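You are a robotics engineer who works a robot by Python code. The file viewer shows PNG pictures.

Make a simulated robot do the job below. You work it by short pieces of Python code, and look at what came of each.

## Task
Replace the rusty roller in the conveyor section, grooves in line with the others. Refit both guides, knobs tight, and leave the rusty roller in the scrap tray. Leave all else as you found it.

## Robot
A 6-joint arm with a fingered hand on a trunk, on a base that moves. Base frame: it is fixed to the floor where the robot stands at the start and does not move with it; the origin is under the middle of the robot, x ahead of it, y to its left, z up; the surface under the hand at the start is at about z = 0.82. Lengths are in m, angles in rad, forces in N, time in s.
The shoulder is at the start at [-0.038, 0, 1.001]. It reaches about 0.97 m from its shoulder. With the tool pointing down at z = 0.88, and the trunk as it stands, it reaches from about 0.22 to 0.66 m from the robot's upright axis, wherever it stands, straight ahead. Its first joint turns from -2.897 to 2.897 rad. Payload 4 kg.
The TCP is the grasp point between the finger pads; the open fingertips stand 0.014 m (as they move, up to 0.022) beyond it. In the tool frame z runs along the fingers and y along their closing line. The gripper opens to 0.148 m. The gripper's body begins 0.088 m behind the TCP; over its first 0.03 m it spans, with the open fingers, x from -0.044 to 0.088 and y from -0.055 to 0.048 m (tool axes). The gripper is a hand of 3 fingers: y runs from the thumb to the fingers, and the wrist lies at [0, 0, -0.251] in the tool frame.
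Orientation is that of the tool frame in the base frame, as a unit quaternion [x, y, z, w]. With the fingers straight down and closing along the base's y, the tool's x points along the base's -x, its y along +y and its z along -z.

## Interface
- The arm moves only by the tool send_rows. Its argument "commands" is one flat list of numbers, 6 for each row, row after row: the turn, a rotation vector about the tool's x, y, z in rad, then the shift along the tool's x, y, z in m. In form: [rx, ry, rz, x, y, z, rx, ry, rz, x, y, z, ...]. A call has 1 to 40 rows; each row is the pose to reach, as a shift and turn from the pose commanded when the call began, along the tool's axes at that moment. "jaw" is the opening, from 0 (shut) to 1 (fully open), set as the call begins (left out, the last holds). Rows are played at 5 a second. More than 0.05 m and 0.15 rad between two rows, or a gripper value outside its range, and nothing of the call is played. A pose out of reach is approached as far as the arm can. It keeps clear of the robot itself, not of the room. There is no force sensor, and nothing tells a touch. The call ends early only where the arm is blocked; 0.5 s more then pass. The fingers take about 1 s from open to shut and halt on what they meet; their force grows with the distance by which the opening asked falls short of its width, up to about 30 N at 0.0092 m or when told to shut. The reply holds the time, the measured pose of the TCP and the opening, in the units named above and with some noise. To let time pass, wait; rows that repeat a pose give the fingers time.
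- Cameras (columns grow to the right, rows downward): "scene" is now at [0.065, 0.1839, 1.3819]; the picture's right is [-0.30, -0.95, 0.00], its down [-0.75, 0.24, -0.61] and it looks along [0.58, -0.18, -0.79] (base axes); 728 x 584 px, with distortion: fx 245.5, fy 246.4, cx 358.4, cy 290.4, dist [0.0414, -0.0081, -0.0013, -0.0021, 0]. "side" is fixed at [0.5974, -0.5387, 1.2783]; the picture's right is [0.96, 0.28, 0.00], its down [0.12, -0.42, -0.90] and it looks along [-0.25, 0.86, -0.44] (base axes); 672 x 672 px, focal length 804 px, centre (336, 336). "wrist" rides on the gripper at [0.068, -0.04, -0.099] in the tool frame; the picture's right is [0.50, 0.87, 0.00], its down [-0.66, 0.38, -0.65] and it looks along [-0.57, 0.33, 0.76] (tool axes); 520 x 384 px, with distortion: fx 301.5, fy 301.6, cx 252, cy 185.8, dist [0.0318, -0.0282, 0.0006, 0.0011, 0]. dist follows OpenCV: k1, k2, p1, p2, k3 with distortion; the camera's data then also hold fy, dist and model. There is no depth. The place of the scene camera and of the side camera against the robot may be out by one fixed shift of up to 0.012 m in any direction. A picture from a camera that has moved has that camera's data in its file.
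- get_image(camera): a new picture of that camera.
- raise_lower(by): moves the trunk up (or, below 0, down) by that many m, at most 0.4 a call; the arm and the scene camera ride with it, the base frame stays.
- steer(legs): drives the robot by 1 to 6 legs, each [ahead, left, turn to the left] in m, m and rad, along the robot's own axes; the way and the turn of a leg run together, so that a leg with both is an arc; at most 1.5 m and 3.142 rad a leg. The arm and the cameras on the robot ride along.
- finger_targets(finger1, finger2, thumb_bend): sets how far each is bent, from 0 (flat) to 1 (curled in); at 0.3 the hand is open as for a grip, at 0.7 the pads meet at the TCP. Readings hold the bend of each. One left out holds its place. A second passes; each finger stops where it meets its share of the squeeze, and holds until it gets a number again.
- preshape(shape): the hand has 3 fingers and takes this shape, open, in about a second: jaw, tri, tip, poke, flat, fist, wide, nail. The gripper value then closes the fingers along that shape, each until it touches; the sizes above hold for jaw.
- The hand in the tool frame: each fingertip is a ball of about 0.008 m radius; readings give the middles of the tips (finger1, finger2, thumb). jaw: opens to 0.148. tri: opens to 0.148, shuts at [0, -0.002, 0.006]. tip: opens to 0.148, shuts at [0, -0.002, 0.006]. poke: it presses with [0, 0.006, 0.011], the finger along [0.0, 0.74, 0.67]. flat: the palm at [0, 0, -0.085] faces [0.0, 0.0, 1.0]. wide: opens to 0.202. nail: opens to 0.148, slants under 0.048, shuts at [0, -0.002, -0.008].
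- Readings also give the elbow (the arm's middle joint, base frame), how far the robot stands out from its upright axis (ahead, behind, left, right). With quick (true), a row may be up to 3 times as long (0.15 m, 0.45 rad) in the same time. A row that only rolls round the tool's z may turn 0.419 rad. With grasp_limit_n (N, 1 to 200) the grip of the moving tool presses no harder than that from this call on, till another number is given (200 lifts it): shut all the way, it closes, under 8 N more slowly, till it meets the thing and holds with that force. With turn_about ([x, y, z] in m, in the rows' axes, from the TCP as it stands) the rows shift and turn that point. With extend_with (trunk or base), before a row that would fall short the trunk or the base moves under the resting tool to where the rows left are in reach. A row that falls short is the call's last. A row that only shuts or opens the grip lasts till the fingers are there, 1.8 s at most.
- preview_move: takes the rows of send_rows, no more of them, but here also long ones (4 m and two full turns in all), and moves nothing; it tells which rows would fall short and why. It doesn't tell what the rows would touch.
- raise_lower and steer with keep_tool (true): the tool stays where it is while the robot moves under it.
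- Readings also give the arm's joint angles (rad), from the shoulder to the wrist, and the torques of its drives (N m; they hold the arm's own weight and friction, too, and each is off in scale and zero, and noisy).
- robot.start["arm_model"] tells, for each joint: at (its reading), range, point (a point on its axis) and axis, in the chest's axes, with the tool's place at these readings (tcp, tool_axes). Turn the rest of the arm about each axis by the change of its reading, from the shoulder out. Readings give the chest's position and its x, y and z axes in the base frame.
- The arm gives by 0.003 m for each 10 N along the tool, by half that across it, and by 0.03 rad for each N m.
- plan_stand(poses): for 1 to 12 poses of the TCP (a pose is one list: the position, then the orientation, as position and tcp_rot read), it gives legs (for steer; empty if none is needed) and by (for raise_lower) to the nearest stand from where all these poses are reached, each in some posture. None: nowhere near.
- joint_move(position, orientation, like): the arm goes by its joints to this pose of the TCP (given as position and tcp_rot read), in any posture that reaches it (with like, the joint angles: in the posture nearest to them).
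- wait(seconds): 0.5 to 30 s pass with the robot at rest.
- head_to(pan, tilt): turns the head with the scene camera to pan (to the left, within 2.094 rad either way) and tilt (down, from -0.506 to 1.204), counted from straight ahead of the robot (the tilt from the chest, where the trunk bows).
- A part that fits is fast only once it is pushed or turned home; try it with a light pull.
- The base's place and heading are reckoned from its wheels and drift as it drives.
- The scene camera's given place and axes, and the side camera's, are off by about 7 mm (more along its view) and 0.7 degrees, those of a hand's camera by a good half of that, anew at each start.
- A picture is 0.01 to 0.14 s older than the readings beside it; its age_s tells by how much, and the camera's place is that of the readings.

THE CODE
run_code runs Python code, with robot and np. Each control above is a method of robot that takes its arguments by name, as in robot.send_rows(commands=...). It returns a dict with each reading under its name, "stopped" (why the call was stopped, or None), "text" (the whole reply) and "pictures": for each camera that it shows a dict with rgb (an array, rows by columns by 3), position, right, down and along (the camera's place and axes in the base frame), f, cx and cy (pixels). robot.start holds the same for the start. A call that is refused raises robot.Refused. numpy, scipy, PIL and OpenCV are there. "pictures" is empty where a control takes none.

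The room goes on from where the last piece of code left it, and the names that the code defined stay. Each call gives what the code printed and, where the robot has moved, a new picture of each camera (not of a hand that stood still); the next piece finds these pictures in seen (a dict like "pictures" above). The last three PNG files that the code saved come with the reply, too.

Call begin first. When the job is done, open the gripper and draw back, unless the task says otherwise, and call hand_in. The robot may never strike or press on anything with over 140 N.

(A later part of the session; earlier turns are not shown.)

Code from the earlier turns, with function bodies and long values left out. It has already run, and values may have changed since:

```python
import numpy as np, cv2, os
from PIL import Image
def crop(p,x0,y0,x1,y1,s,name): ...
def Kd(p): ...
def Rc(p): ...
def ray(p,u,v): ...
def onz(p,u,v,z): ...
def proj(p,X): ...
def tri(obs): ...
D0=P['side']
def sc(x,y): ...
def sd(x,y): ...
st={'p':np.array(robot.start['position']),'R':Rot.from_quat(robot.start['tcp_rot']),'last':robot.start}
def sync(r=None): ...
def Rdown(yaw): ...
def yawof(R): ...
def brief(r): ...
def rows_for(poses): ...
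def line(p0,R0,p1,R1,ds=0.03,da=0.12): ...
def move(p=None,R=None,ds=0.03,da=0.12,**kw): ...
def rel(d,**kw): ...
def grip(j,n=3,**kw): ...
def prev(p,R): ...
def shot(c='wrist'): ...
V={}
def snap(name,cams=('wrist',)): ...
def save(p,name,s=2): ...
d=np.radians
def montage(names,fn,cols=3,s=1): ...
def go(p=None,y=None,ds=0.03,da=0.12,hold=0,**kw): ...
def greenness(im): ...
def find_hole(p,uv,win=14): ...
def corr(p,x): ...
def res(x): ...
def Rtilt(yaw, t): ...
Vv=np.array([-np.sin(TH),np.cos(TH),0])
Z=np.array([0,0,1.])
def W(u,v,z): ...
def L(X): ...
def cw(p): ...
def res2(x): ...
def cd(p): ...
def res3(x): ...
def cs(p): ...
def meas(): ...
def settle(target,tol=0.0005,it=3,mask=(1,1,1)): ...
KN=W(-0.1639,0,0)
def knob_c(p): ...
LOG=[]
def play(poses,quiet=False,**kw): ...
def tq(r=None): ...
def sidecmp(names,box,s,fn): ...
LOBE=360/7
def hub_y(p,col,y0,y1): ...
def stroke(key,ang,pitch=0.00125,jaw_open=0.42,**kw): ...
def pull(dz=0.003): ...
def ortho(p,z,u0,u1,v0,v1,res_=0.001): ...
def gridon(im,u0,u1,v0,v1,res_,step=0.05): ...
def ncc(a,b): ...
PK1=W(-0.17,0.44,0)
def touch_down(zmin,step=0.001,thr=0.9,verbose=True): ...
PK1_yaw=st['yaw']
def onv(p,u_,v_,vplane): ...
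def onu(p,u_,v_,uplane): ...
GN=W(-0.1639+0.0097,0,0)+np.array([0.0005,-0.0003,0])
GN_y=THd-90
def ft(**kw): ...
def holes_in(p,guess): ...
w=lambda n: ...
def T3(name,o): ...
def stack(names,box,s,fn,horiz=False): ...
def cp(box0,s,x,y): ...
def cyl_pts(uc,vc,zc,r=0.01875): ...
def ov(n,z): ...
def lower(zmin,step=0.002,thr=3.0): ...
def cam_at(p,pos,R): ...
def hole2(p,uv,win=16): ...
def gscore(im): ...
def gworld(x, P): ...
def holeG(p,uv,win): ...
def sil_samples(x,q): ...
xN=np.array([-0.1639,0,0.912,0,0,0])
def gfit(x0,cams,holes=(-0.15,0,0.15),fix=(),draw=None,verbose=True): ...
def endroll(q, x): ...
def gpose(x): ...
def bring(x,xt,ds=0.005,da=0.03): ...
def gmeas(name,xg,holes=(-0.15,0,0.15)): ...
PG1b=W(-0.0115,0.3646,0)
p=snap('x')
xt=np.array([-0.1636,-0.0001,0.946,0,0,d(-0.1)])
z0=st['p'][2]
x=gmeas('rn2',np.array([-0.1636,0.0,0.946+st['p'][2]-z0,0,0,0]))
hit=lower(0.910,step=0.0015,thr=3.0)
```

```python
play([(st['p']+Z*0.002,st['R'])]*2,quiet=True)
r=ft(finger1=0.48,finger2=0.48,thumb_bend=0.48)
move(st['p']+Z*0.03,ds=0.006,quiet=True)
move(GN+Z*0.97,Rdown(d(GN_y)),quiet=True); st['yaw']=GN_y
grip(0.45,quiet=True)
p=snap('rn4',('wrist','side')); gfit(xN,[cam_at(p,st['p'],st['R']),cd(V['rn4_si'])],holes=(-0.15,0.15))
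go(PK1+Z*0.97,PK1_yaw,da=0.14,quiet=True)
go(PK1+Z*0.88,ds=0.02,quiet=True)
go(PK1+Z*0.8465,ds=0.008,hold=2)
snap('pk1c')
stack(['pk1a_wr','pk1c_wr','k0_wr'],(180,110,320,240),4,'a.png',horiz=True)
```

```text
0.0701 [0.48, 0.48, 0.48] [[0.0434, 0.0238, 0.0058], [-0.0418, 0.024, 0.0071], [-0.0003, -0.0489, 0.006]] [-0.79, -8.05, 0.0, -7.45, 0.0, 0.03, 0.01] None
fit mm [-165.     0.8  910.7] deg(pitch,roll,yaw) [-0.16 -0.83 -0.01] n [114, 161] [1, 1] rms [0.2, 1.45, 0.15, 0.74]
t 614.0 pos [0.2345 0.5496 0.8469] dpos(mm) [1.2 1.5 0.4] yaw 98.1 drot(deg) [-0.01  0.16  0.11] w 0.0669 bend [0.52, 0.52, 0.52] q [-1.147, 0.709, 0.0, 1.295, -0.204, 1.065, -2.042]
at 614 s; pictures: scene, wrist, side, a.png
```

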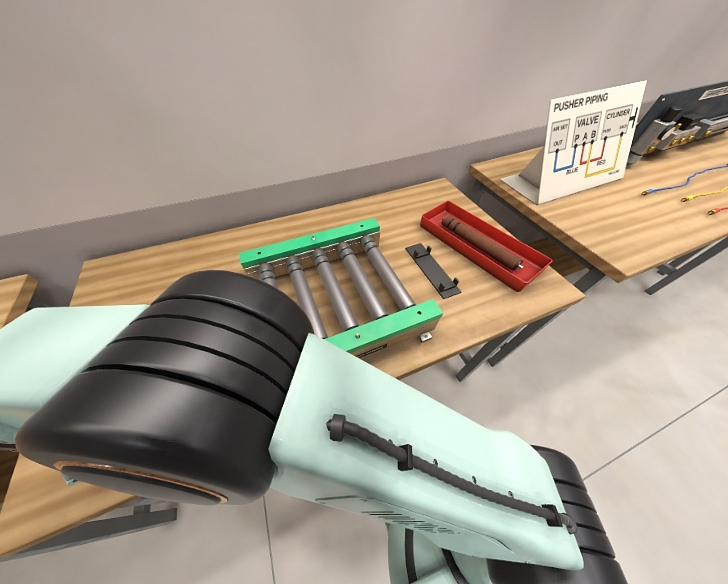

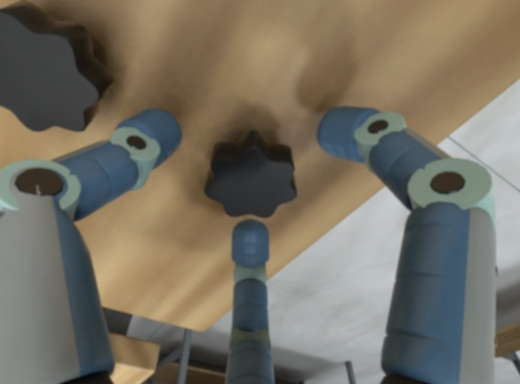

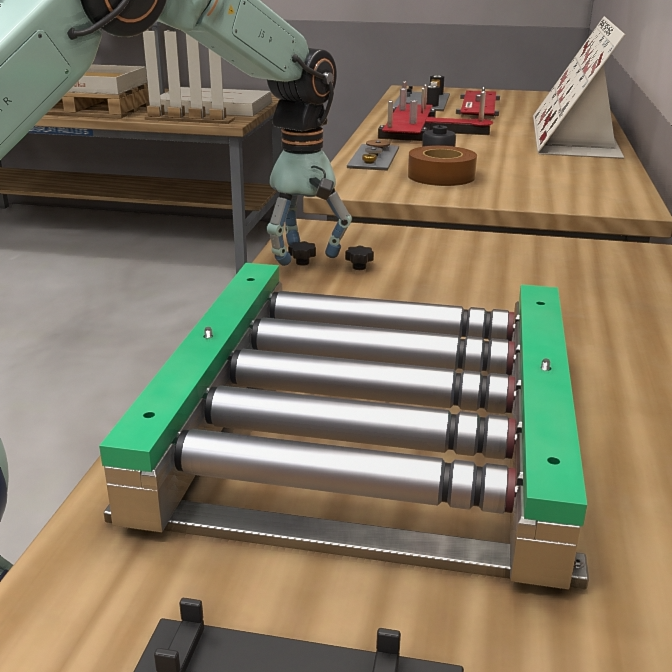

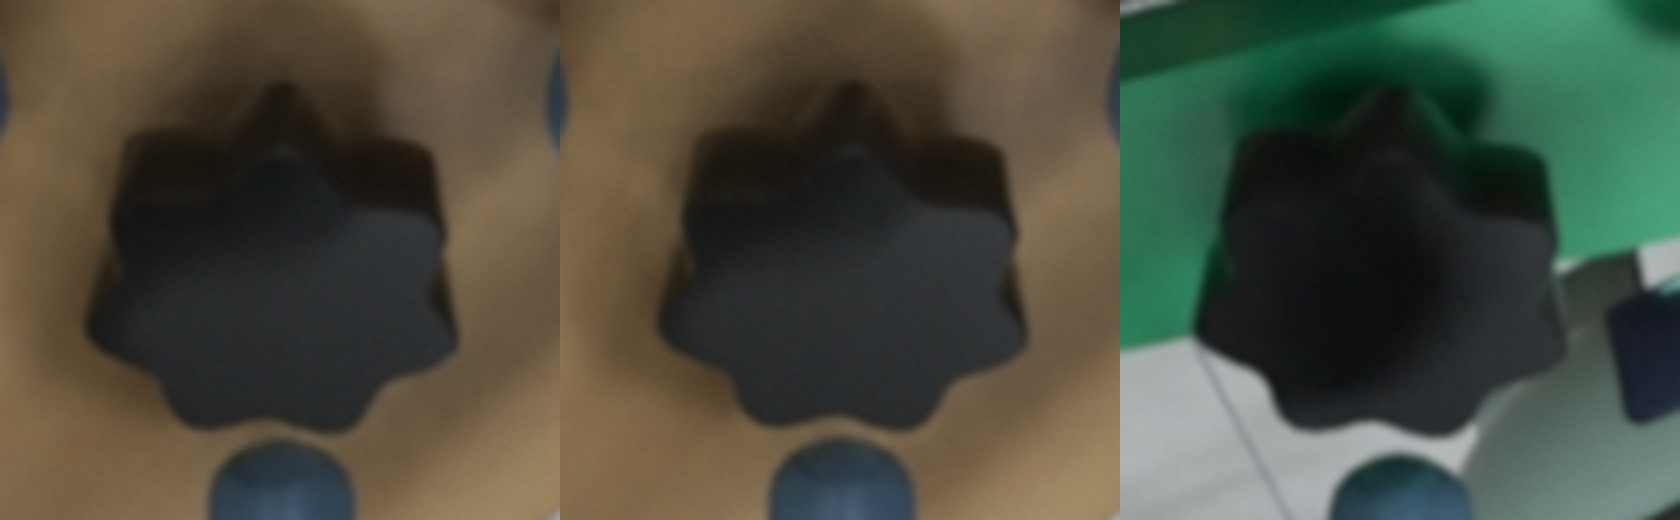

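```python
go(PK1+Z*0.847,PK1_yaw-2.5,hold=1,quiet=True)
r=grip(0.0,n=4); print(r['fingertips'],tq())
snap('pk1d')
go(st['p']+Z*0.02,ds=0.006,hold=1,quiet=True); snap('pk1e'); print(st['last']['fingertips'])
go(PK1+Z*0.975,ds=0.02,quiet=True)
KN2=KN+np.array([-0.0005,-0.0008,0])
go(KN2+Z*0.975,98,ds=0.025,hold=2); snap('kn_hi',('wrist','side'))
go(KN2+Z*0.953,ds=0.008,hold=2)
for i,y in enumerate([98,-22,-142]):
    go(None,y,da=0.25,hold=2,quiet=True); snap('kna%d'%i,('side','wrist'))
go(None,98,da=0.25,hold=1,quiet=True)
stack(['kna0_si','kna1_si','kna2_si'],(180,280,240,350),8,'a.png',horiz=True)
stack(['pk1d_wr','pk1e_wr','kn_hi_wr'],(180,90,320,240),3.7,'b.png',horiz=True)
```

```text
t 617.1 pos [0.2345 0.5497 0.8468] dpos(mm) [ 1.2  1.6 -0.2] yaw 95.8 drot(deg) [0.08 0.08 0.25] w 0.0365 bend [0.6, 0.6, 0.61] q [-1.147, 0.709, 0.0, 1.297, -0.204, 1.065, -1.998] 
[[0.0225, 0.013, 0.005], [-0.0221, 0.0136, 0.0059], [0.0003, -0.0236, 0.0047]] [-4.17, -17.17, 0.07, -8.28, -0.1, -0.05, 0.02]
[[0.0225, 0.013, 0.005], [-0.0212, 0.0132, 0.0055], [0.0002, -0.0231, 0.0051]]
t 624.2 pos [0.2782 0.1103 0.9742] dpos(mm) [-0.   0.7 -0.8] yaw 98.1 drot(deg) [0.15 0.17 0.11] w 0.0364 bend [0.61, 0.6, 0.61] q [-0.391, -0.229, 0.0, 2.175, -0.084, 1.014, -2.854] 
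t 625.3 pos [0.279  0.11   0.9526] dpos(mm) [ 0.8  0.4 -0.4] yaw 98.1 drot(deg) [-0.01  0.16  0.11] w 0.0364 bend [0.61, 0.6, 0.61] q [-0.384, -0.197, 0.0, 2.211, -0.087, 0.948, -2.854]
at 635 s; pictures: scene, wrist, side, a.png, b.png
```

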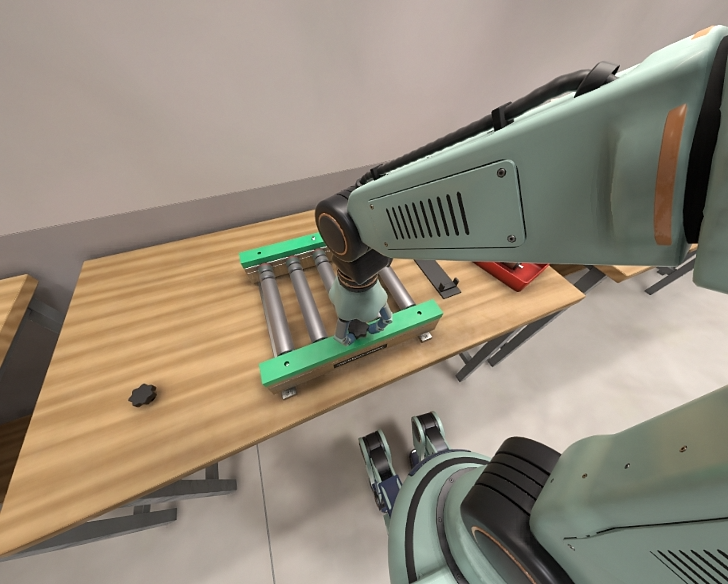

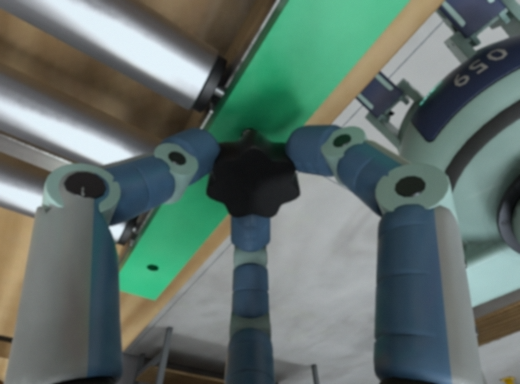

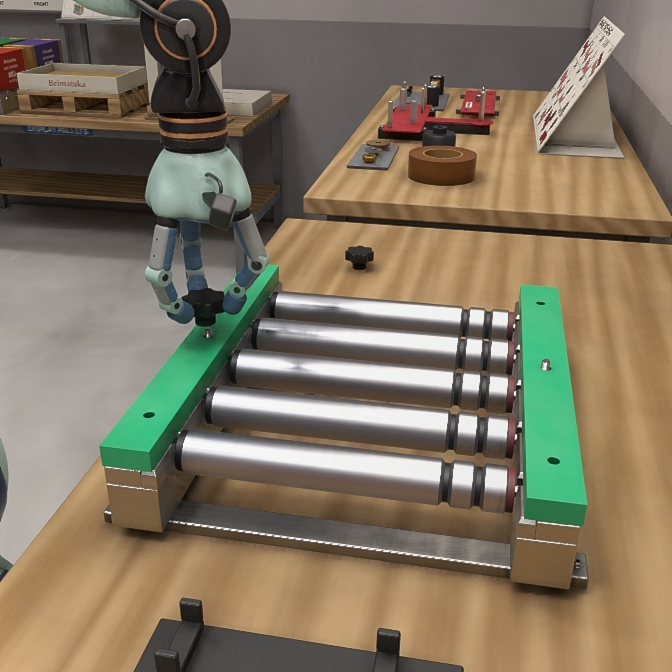

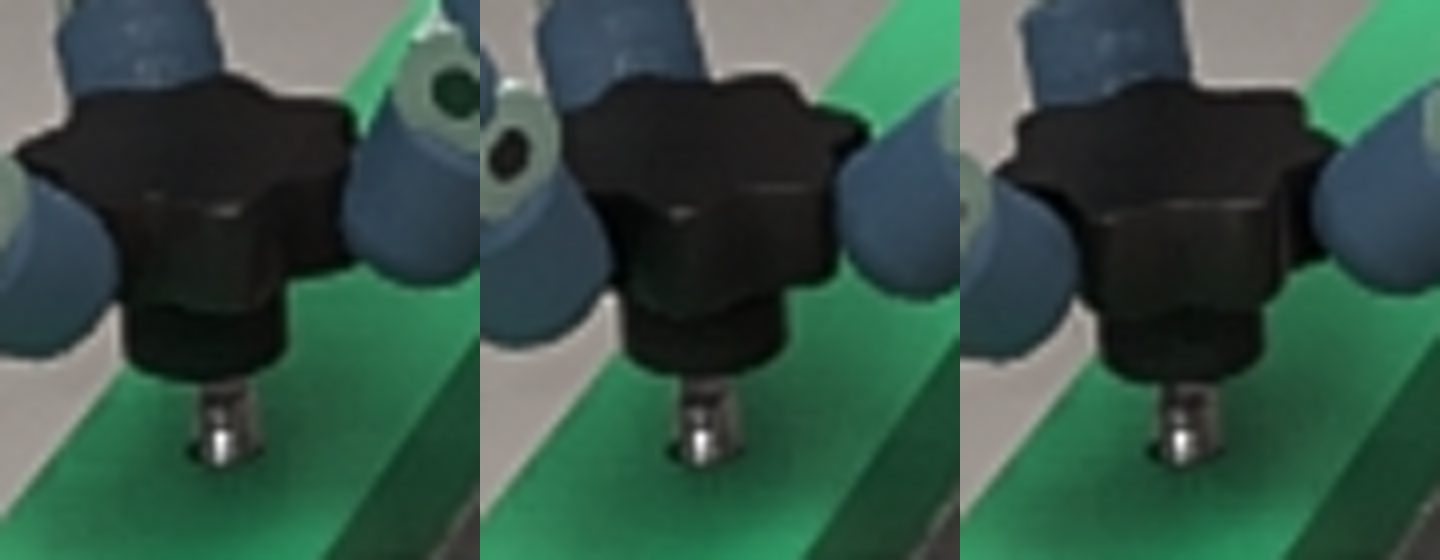

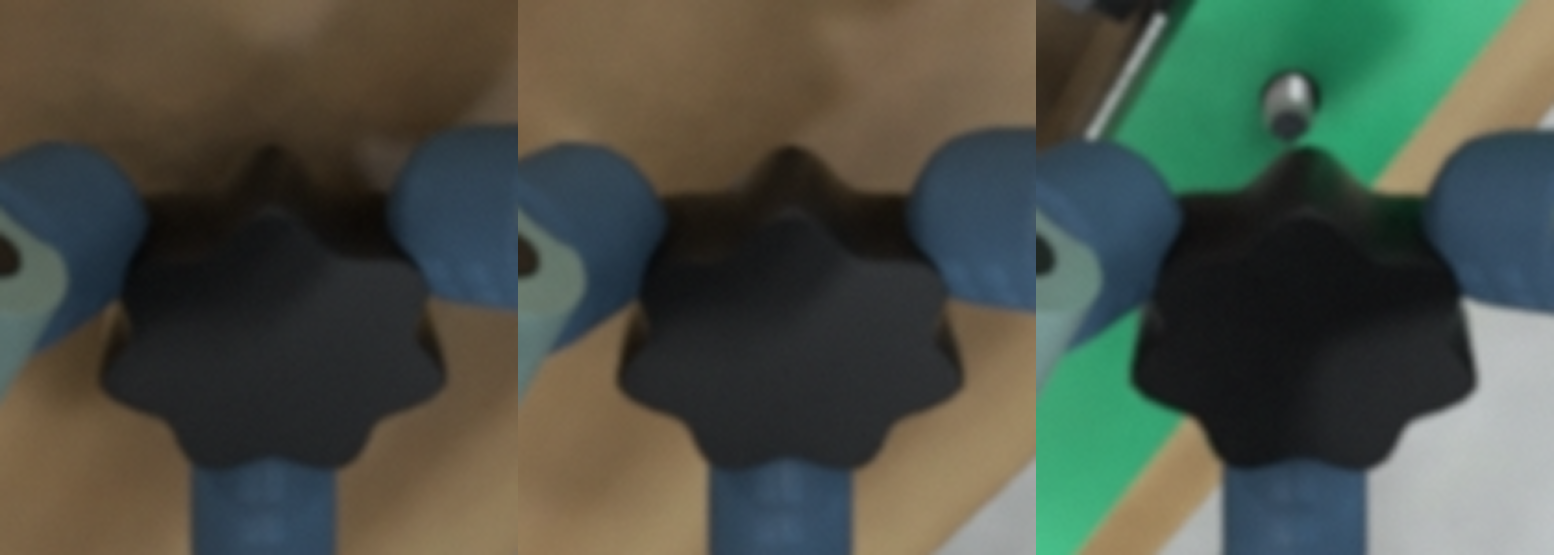

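```python
def stud_px(p,uv):
    im=np.asarray(p['rgb']).astype(float); g=im[...,1]-im[...,0]
    u,v=int(round(uv[0])),int(round(uv[1])); sub=g[v-3:v+4,u-14:u+15]
    # the stud is grey or dark on green: middle of the gap in green at the height of its upper part
    prof=sub.mean(0); lev=(prof[:4].mean()+prof[-4:].mean())/2
    w_=np.clip((lev*0.8-prof)/(lev*0.6),0,1); return (w_*np.arange(u-14,u+15)).sum()/w_.sum()
def locate_stud(K,z,yaws,tag):
    rows=[];ims=[]
    for i,y in enumerate(yaws):
        go(K+Z*z,y,da=0.25 if np.linalg.norm(K+Z*z-st['p'])<1e-6 else 0.12,hold=2,quiet=True); p=snap(tag+str(i)); q=cam_at(p,st['p'],st['R'])
        uv=proj(q,K+Z*0.917)[0]; x=stud_px(p,uv); dist=(K+Z*0.917-q['position'])@q['along']
        rows.append((q['right'][:2],(x-uv[0])*dist/q['f'])); print(y,np.round(uv,1),round(x,2))
        im=cv2.resize(p['rgb'].astype(np.uint8)[85:145,220:280],None,fx=6,fy=6,interpolation=cv2.INTER_CUBIC); cv2.circle(im,(int((x-220+.5)*6),int((uv[1]-85+.5)*6)),2,(255,0,0),-1); ims.append(im)
    A=np.array([np.r_[a,1] for a,b in rows]);b=np.array([b for a,b in rows]); s=np.linalg.lstsq(A,b,rcond=None)[0]
    print('stud offset mm',s*1000,'res',(A@s-b)*1000); Image.fromarray(np.hstack(ims)).save('a.png')
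    return K+np.r_[s[:2],0]
def hub_x(p,rows,x0,x1):
    G=np.asarray(p['rgb']).astype(float)[rows[0]:rows[1],x0:x1,1].mean(0)
    lo=np.sort(G)[:10].mean(); dark=np.nonzero(G<lo+0.35*(min(G[0],G[-1])-lo))[0]; a,b=dark[0],dark[-1]
    def e(i,s_):
        hi=G[i+3*s_]; mid=(hi+lo)/2; j=i
        while G[j+s_]<mid: j+=s_
        return j+s_*(mid-G[j])/(G[j+s_]-G[j])
    return x0+(e(a,-1)+e(b,1))/2, e(b,1)-e(a,-1)
def ecc(names,yaws,K,zhub,rows,x0,x1):
    q=cd(V[names[0]]); X=K+Z*zhub; u0=proj(q,X)[0][0]
    J=np.array([(proj(q,X+e_*0.001)[0][0]-u0)/0.001 for e_ in np.eye(3)])
    A=[];b=[]
    for n,y in zip(names,yaws):
        hx,wd=hub_x(V[n],rows,x0,x1); print(n,round(hx,2),round(wd,1)); A.append(np.r_[(J@Rdown(d(y)).as_matrix())[:2],1]); b.append(hx-u0)
    s=np.linalg.lstsq(np.array(A),np.array(b),rcond=None)[0]; print('ecc tool mm',s[:2]*1000,'mean px off',s[2],'u0',u0); return np.r_[s[:2],0]
eN=ecc(['kna0_si','kna1_si','kna2_si'],[98,-22,-142],KN2,0.929,(321,323),191,223)
go(KN2+Z*0.975,ds=0.01,quiet=True)
SN_=locate_stud(KN2,0.975,[98,8,-82,-172],'ks')
print(SN_, Rdown(d(98)).apply(eN))
```

```text
kna0_si 205.1 20.6
kna1_si 207.65 20.7
kna2_si 207.12 20.8
ecc tool mm [0.1308 1.5141] mean px off 0.4257736650524272 u0 206.19886096504527
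98 [250.1 117.4] 249.26
8 [250.1 117.4] 252.5
-82 [250.1 117.4] 250.47
-172 [250.1 117.4] 246.53
stud offset mm [-0.7978  1.6083 -0.2663] res [-0.1039  0.1039 -0.1039  0.1039]
[0.2774 0.1112 0.    ] [-0.0015 -0.0003  0.    ]
at 645 s; pictures: scene, wrist, side, a.png
```

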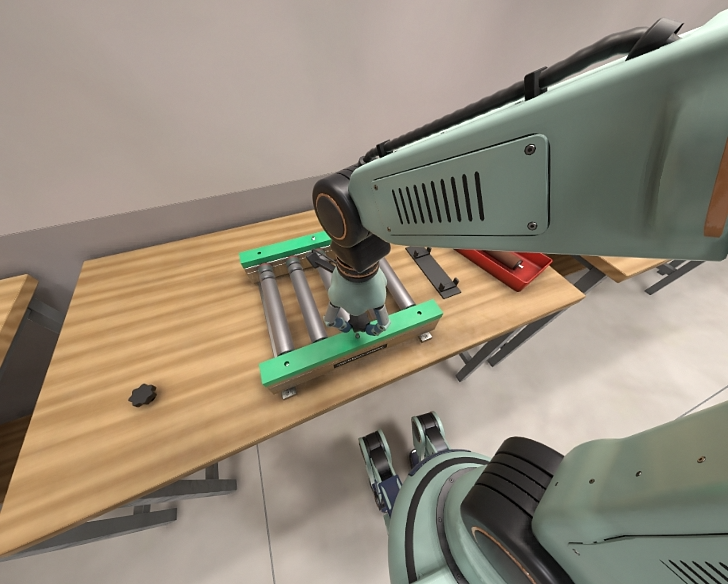

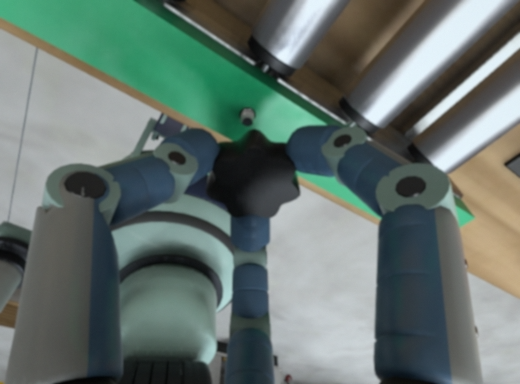

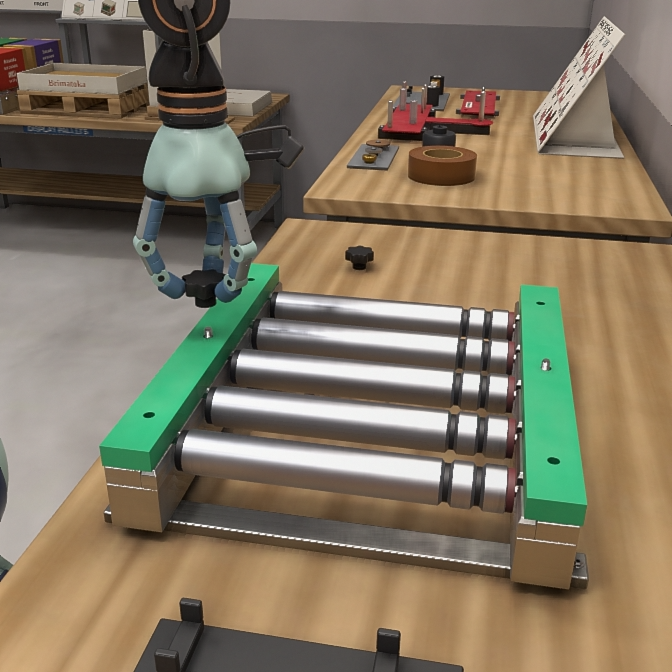

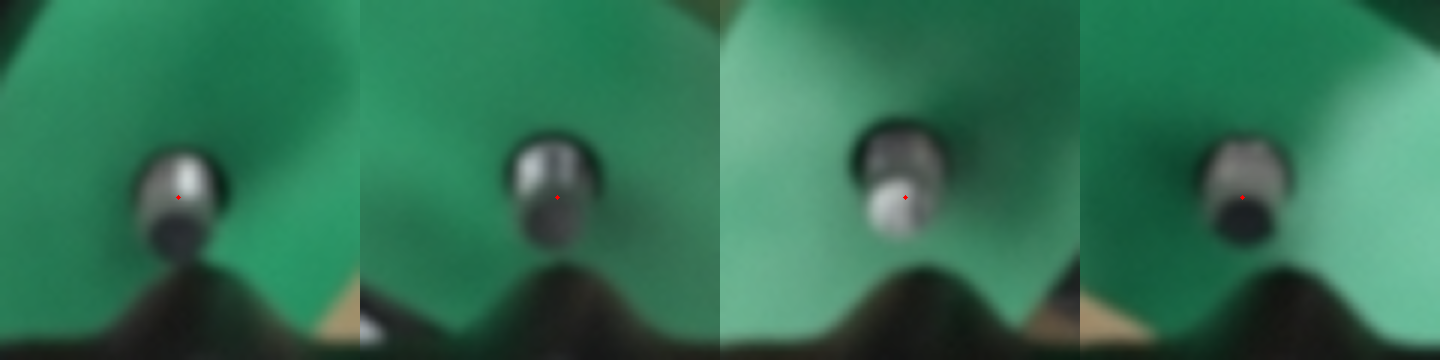

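```python
SNc=KN2+np.array([-0.0008,0.0012,0])
def kgo(S,e,z,y,da=0.14,dz=0.005,hold=1,**kw):
    y0=st['yaw']; z0=st['p'][2]
    n=max(1,int(np.ceil(abs(d(y-y0))/da)),int(np.ceil(abs(z-z0)/dz)))
    poses=[]
    for k in range(1,n+1):
        R=Rdown(d(y0+(y-y0)*k/n)); poses.append((S+Z*(z0+(z-z0)*k/n)-R.apply(e),R))
    poses+=[poses[-1]]*hold
    try: r=play(poses,**kw)
    except RuntimeError:
        yy=np.degrees(yawof(st['R'])); st['yaw']=yy+360*np.round(((y0+y)/2-yy)/360); raise
    st['yaw']=y; return r
go(None,100,da=0.3,quiet=True)
kgo(SNc,eN,0.951,100,hold=2)
snap('kn5',('side','wrist')); print(hub_x(V['kn5_si'],(323,325),191,223), proj(cd(D0),KN+Z*0.927))
hit=lower(0.940,step=0.001,thr=2.0); print(hit)
snap('kn6',('side','wrist'))
stack(['kn5_si','kn6_si','k4_si'],(180,280,240,350),8,'a.png',horiz=True)
```

```text
t 650.3 pos [0.28   0.1116 0.9513] dpos(mm) [1.1 0.4 0.3] yaw 100.0 drot(deg) [-0.12  0.4  -0.02] w 0.0365 bend [0.6, 0.61, 0.61] q [-0.389, -0.188, 0.0, 2.206, -0.091, 0.948, -2.878] 
(np.float64(206.43674191656893), np.float64(20.425452337074887)) [[207.1287 322.0559]]
0.95 [1.3 0.5 0.7] [ 0.01 -0.16  0.11  0.09  0.03  0.01 -0.02]
0.949 [-0.4  2.  -0.2] [ 0.02  0.22  0.05  0.02  0.01 -0.02 -0.  ]
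0.948 [0.7 1.3 0.4] [ 0.04 -0.14 -0.04  0.04  0.01 -0.01 -0.  ]
0.947 [ 0.5  0.3 -0.5] [ 0.05 -0.1   0.05  0.    0.02 -0.04  0.01]
0.946 [1.1 0.1 1.8] [ 0.03  0.14  0.03  0.99  0.06  0.16 -0.02]
0.945 [ 0.8  0.5 -0.2] [ 0.06 -0.04 -0.04  0.62  0.05  0.22 -0.02]
0.944 [ 0.3  0.3 -0.3] [ 0.1  -0.09  0.02  0.76  0.05  0.3   0.01]
0.943 [ 1.7  1.4 -0.5] [ 0.03 -0.3   0.11  0.76  0.02  0.3  -0.  ]
0.942 [1.8 1.5 0.3] [ 0.13  0.68  0.03  1.29  0.03  0.22 -0.  ]
0.941 [2.  1.2 1. ] [0.18 0.92 0.06 3.15 0.08 0.9  0.01]
True
at 660 s; pictures: scene, wrist, side, a.png
```

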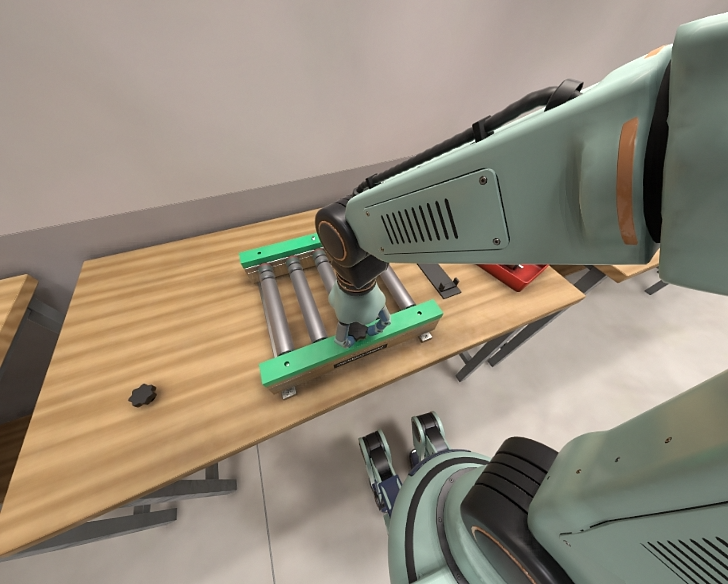

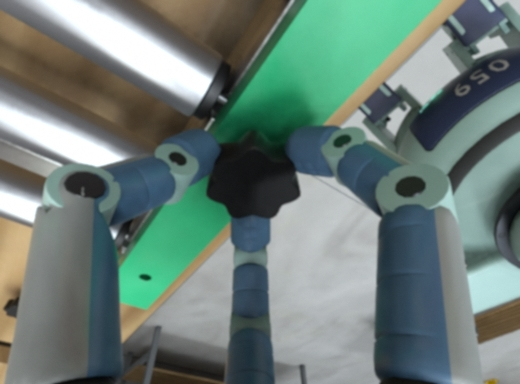

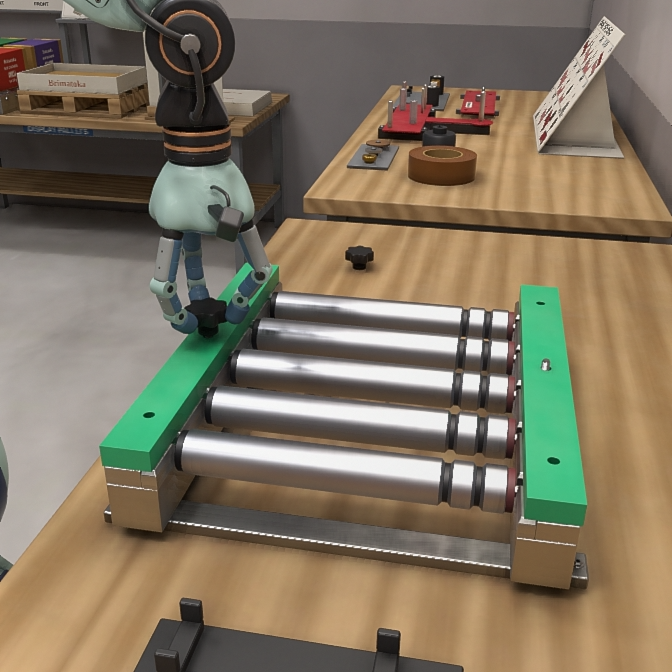

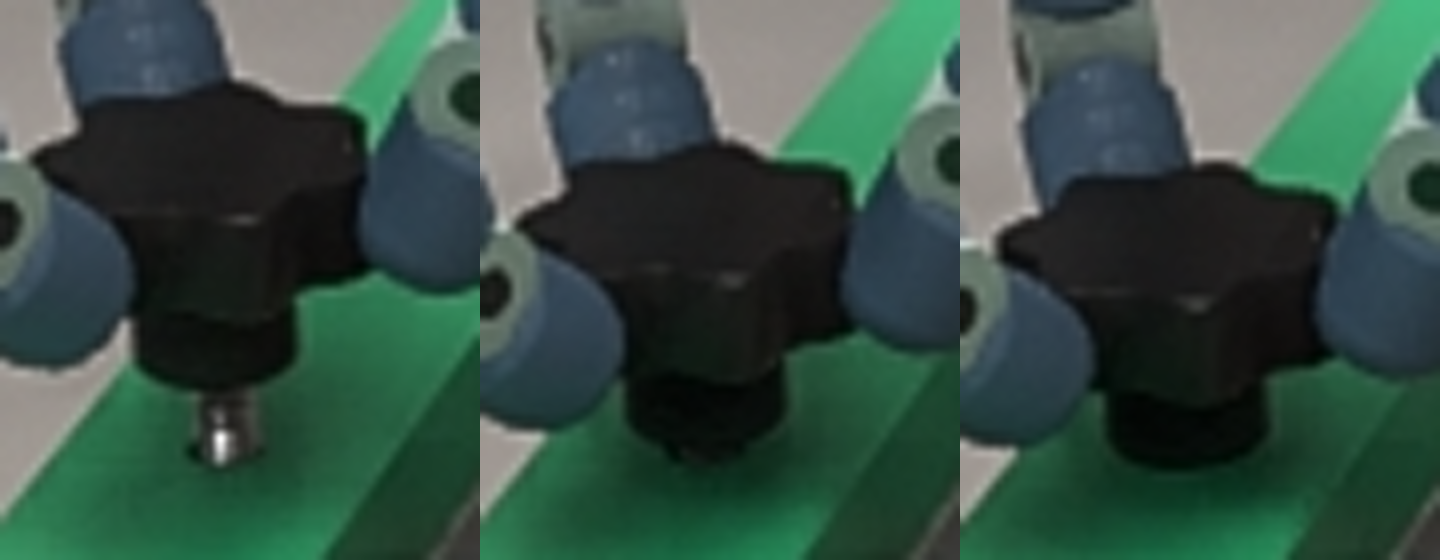

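```python
SNc=SNc+np.array([0.0004,0,0])
done={'n':0.0,'f':0.0}
z=0.9415
for k in range(6):
    z-=0.00125/7
    r=kgo(SNc,eN,z,st['yaw']-LOBE,quiet=True); done['n']+=LOBE
    print(round(done['n']),np.round((meas()-st['p'])*1000,1),np.round(np.degrees(LOG[-1][2]),2),tq())
c=pull(0.005)
snap('kn7',('side','wrist'))
stack(['kn6_si','kn7_si',c],(180,280,240,350),8,'a.png',horiz=True)
```

```text
51 [1.4 0.2 1.1] [ 0.15 -0.06  0.1 ] [-1.37, -5.55, 0.09, -6.15, 0.41, 0.22, 0.03]
103 [-0.5  0.2  0.2] [-0.34  0.01  0.34] [-1.16, -6.0, 0.04, -7.53, 0.44, -0.53, 0.03]
154 [0.2 0.5 0.9] [0.   0.   0.28] [0.21, -5.8, 0.11, -8.08, -0.41, -0.68, 0.03]
206 [-0.2  1.4  1.2] [-0.16  0.02  0.03] [0.05, -5.7, 0.12, -7.95, -0.58, -0.53, 0.07]
257 [0.1 0.6 1.4] [-0.18  0.31  0.21] [0.42, -5.85, 0.19, -5.91, -0.63, 0.42, 0.04]
309 [1.2 1.  1.2] [ 0.08  0.33 -0.03] [0.01, -6.18, 0.08, -5.88, -0.49, 0.48, 0.03]
pull: dz 0.9 dtq [-0.48 -2.74 -0.09 -3.22  0.42  0.63  0.  ]
at 675 s; pictures: scene, wrist, side, a.png
```

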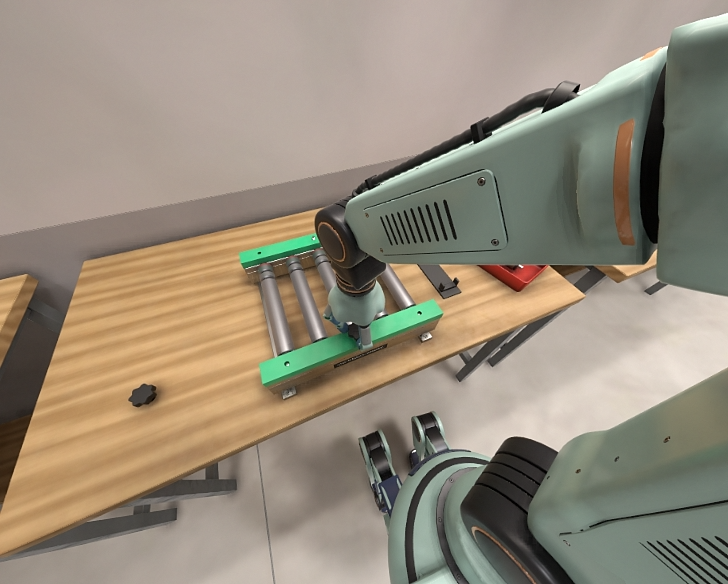

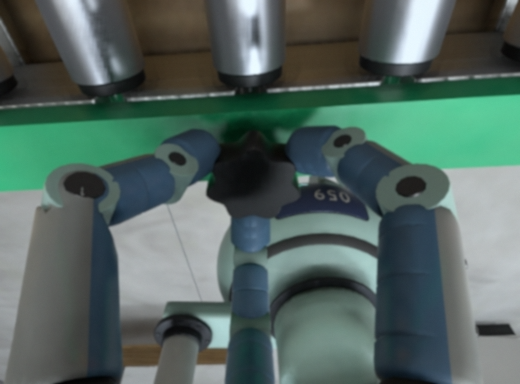

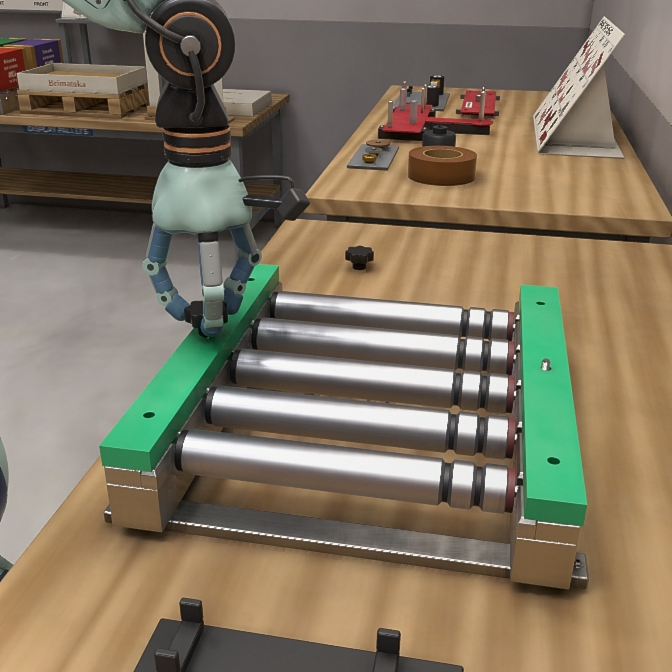

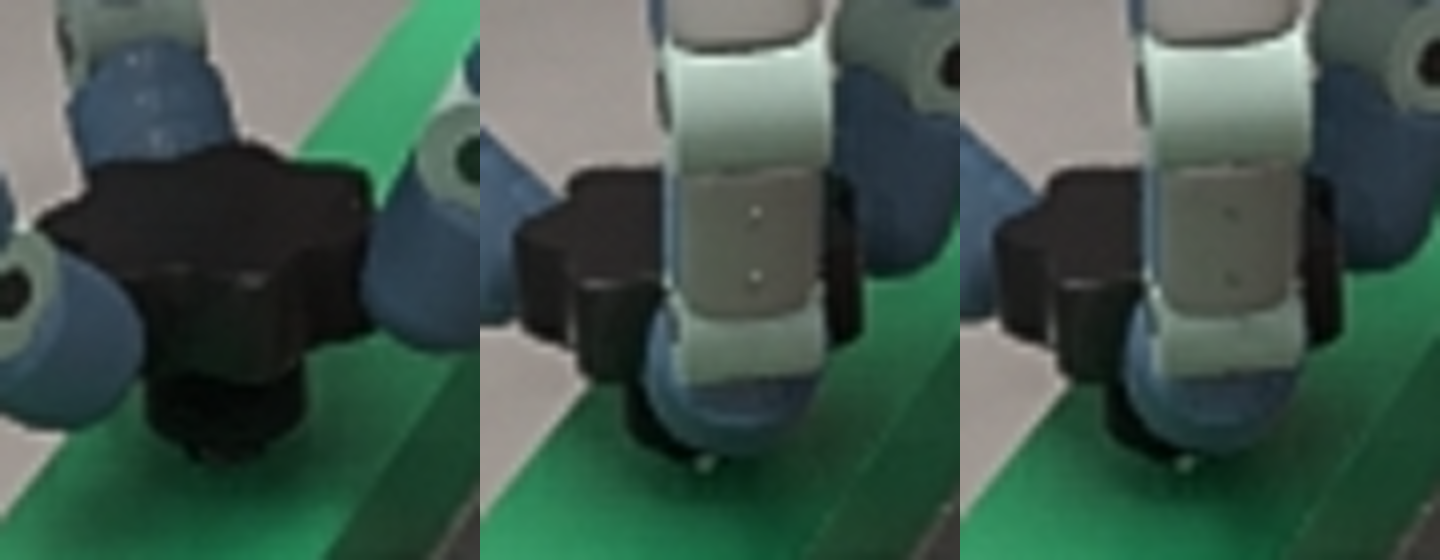

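```python
E0=np.zeros(3)
def regrip(S,z,y):
    grip(0.42,n=2,quiet=True)
    go(S+Z*z,None,quiet=True)
    go(None,y,da=0.4,hold=1,quiet=True)
    r=grip(0.0,n=3,quiet=True); print('grip',r['grip_width'],r['fingertips'],tq())
def screw(key,S,ang,step,tlim=0.25,log=True):
    a=0
    while a<ang-1e-6:
        s_=min(step,ang-a)
        r=go(S+Z*(st['p'][2]-0.00125*s_/360),st['yaw']-s_,da=0.2,hold=1,quiet=True); a+=s_; done[key]+=s_
        if log: print(round(done[key]),np.round((meas()-st['p'])*1000,1),np.round(np.degrees(LOG[-1][2]),2),tq())
        if abs(tq()[6])>tlim: return True
    return False
SNc=KN2+np.array([-0.0005,0.001,0])
for k in range(3):
    regrip(SNc,0.9385+0.00125*(1460-done['n'])/360-0.001,100)
    snap('kn_s%d'%k,('wrist','side'))
    if screw('n',SNc,6*LOBE,2*LOBE): break
stack(['kn_s0_si','kn_s1_si','kn_s2_si'],(180,280,240,350),8,'a.png',horiz=True)
```

```text
grip 0.0387 [[0.0224, 0.0134, 0.0052], [-0.0219, 0.0129, 0.0053], [0.0, -0.0246, 0.0056]] [-0.94, -7.14, 0.09, -7.89, -0.06, 0.3, -0.02]
411 [ 0.2  0.6 -0.2] [ 0.11 -0.   -0.24] [-1.08, -6.55, 0.01, -8.89, 0.36, -0.68, 0.02]
514 [-1.4  1.5 -0.7] [0.09 0.07 0.03] [1.01, -6.98, 0.09, -8.46, -0.84, -0.18, 0.03]
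617 [ 0.7  0.7 -0.9] [ 0.    0.   -0.03] [0.02, -6.35, 0.04, -6.23, -0.09, 0.63, 0.03]
grip 0.0354 [[0.0222, 0.0137, 0.0045], [-0.0219, 0.0132, 0.0046], [0.0006, -0.0238, 0.0053]] [-1.03, -7.22, 0.06, -7.26, 0.26, 0.48, -0.01]
720 [ 0.5  0.5 -1.4] [-0.11  0.23 -0.35] [-1.7, -7.24, 0.1, -10.43, 0.48, -0.55, 0.01]
823 [-0.3  1.1 -1.4] [-0.19  0.43 -0.22] [0.29, -7.54, 0.11, -9.63, -0.91, -0.19, 0.02]
926 [ 1.9  0.9 -1.6] [ 0.06  0.22 -0.28] [-0.1, -7.6, 0.05, -7.03, -0.04, 0.83, 0.04]
grip 0.0383 [[0.0216, 0.0119, 0.0043], [-0.022, 0.0132, 0.0047], [0.0004, -0.0254, 0.0047]] [-1.92, -8.32, -0.01, -8.73, 0.33, 0.49, 0.0]
1029 [-0.   0.4 -0.1] [-0.34  0.01 -0.24] [-0.8, -7.25, 0.1, -9.34, -0.03, -0.05, 0.03]
1131 [ 0.4  0.9 -0. ] [ 0.11  0.23 -0.55] [0.13, -7.62, 0.0, -8.18, -0.55, 0.36, 0.05]
1234 [ 1.6  0.5 -0.8] [ 0.25  0.05 -0.14] [-0.29, -7.54, 0.09, -6.88, 0.08, 0.79, 0.03]
at 717 s; pictures: scene, wrist, side, a.png
```

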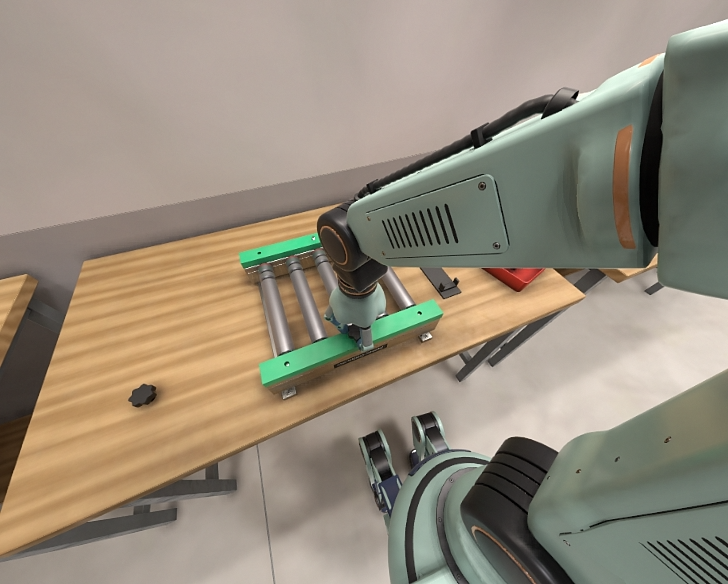

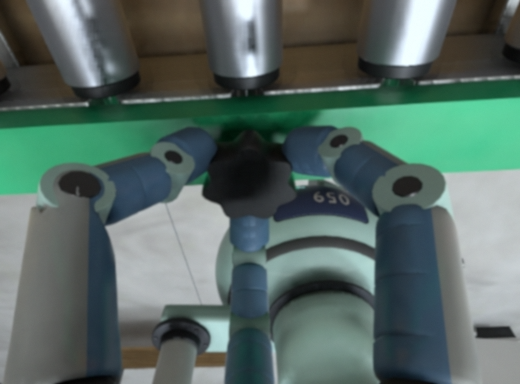

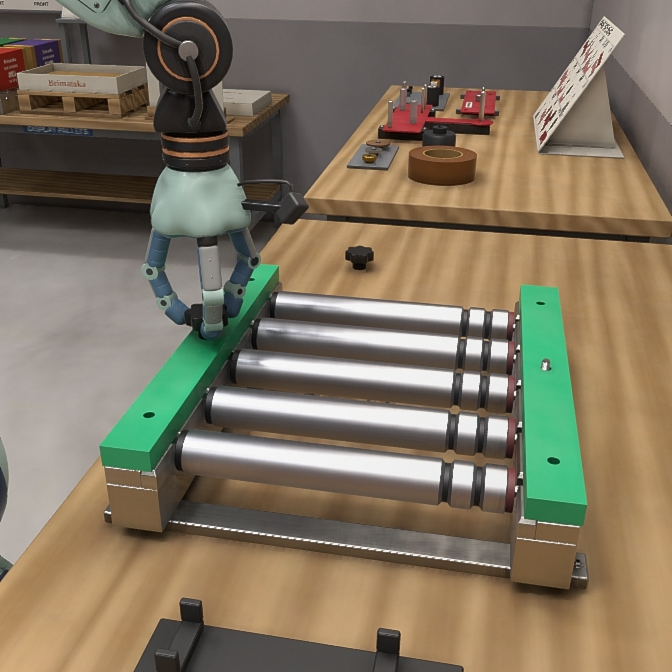

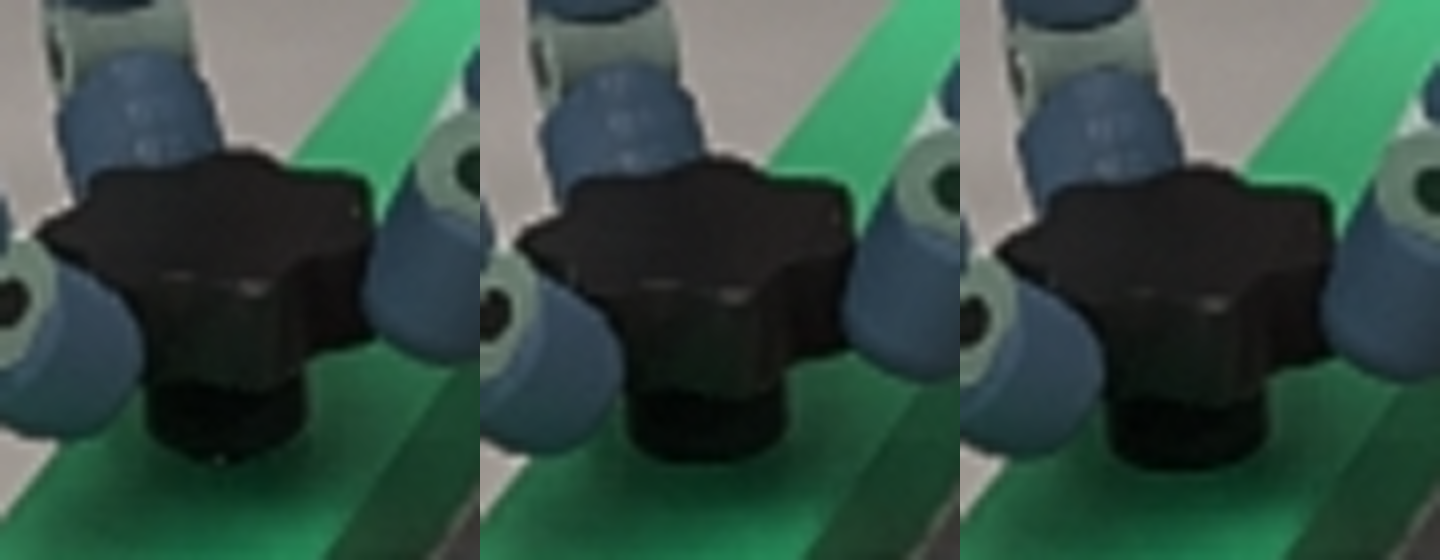

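```python
regrip(SNc,0.9385,100)
hit=screw('n',SNc,120,30,tlim=0.15)
if not hit: hit=screw('n',SNc,190,6,tlim=0.2)
print(hit)
snap('kn_t0',('wrist','side'))
stack([D0,'kn_t0_si'],(180,280,240,350),8,'a.png',horiz=True)
```

```text
grip 0.0379 [[0.0224, 0.0133, 0.0048], [-0.022, 0.0132, 0.0054], [0.0001, -0.0252, 0.0045]] [-0.78, -7.17, 0.15, -7.93, -0.02, 0.19, -0.02]
1264 [ 0.8  1.6 -0.5] [ 0.16 -0.03  0.14] [-1.32, -6.43, 0.11, -6.96, 0.44, 0.27, 0.01]
1294 [ 0.7  1.1 -0.4] [ 0.29 -0.14  0.13] [-0.74, -6.66, 0.13, -8.13, 0.05, -0.14, 0.01]
1324 [-0.7  1.  -0.2] [ 0.01 -0.11 -0.13] [-1.57, -6.6, -0.01, -8.6, 0.53, -0.6, 0.04]
1354 [-1.1  1.1 -0.1] [0.   0.   0.19] [-0.85, -6.98, 0.05, -8.27, 0.11, -0.08, 0.0]
1360 [-1.1  1.2  0. ] [ 0.09 -0.14  0.12] [-0.8, -6.97, 0.04, -8.07, 0.06, -0.16, 0.01]
1366 [-1.1  1.1 -0. ] [ 0.11 -0.03 -0.16] [-0.15, -6.85, 0.12, -8.94, -0.29, -0.77, 0.02]
1372 [-1.2  1.1 -0. ] [ 0.22 -0.07  0.19] [-0.26, -7.51, 0.12, -10.1, -0.3, -0.75, 0.02]
1378 [-1.2  1.2 -0.1] [ 0.3   0.13 -0.05] [-0.17, -7.39, 0.03, -10.62, -0.3, -0.7, 0.04]
1384 [-1.2  1.3 -0.1] [ 0.1  -0.05 -0.16] [0.13, -7.53, 0.0, -10.19, -0.45, -0.66, 0.05]
1390 [-0.3  1.3  0.5] [ 0.26 -0.01  0.21] [0.28, -7.33, 0.02, -10.47, -0.36, -0.64, 0.06]
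1396 [-0.3  1.4  0.6] [0.22 0.14 0.15] [0.12, -7.56, 0.08, -10.18, -0.43, -0.66, 0.05]
1402 [-0.3  1.5  0.4] [ 0.32  0.06 -0.08] [0.06, -7.06, 0.02, -9.55, -0.44, -0.48, 0.06]
1408 [-0.2  1.6  0.5] [ 0.    0.   -0.15] [0.23, -7.71, 0.03, -10.01, -0.47, -0.71, 0.06]
1414 [-0.2  1.8  0.5] [ 0.15  0.18 -0.02] [0.21, -7.85, 0.02, -10.2, -0.4, -0.75, 0.05]
1420 [1.1 0.7 0.2] [0.08 0.08 0.13] [0.02, -7.54, 0.07, -10.22, -0.39, -0.75, 0.04]
1426 [1.1 0.8 0.3] [ 0.08  0.08 -0.27] [-0.05, -7.67, 0.15, -10.25, -0.46, -0.72, 0.03]
1432 [1.2 0.8 0.2] [ 0.09  0.08 -0.03] [-0.02, -7.59, 0.16, -10.21, -0.48, -0.71, 0.06]
1438 [1.2 0.9 0.2] [0.18 0.14 0.03] [-0.1, -7.66, 0.03, -10.25, -0.43, -0.68, 0.07]
1444 [1.2 0.9 0.2] [0.09 0.07 0.05] [0.6, -7.55, 0.02, -9.67, -0.85, -0.28, 0.05]
1450 [1.3 0.9 0.3] [ 0.19  0.12 -0.15] [0.89, -7.78, 0.02, -9.28, -0.96, -0.25, 0.07]
1456 [1.4 1.  0.3] [-0.06  0.1   0.05] [1.14, -7.93, 0.08, -9.43, -0.97, -0.3, 0.08]
1462 [1.5 1.  0.3] [-0.05  0.1  -0.05] [1.09, -8.0, 0.04, -9.38, -0.89, -0.3, 0.07]
1468 [1.6 1.  0.3] [ 0.15 -0.06  0.16] [1.06, -7.81, 0.11, -9.5, -0.87, -0.28, 0.11]
1474 [-0.7  2.  -0.3] [0.11 0.04 0.13] [0.97, -7.78, 0.09, -9.45, -0.91, -0.27, 0.11]
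1480 [-0.6  2.  -0.2] [ 0.14 -0.08  0.33] [0.82, -7.63, 0.01, -9.52, -0.91, -0.27, 0.13]
1486 [-0.8  2.1 -0.2] [ 0.17 -0.19  0.13] [0.07, -7.79, 0.09, -8.21, -0.5, 0.14, 0.14]
1492 [-0.7  2.1 -0.3] [ 0.04 -0.22  0.37] [0.04, -7.84, 0.18, -8.14, -0.45, 0.18, 0.16]
1498 [-0.7  2.2 -0.3] [ 0.02 -0.11  0.1 ] [0.09, -7.75, 0.17, -8.26, -0.42, 0.38, 0.19]
1504 [-0.6  2.2 -0.3] [ 0.24 -0.09  0.21] [0.07, -7.89, 0.06, -8.13, -0.45, 0.24, 0.21]
True
at 744 s; pictures: scene, wrist, side, a.png
```

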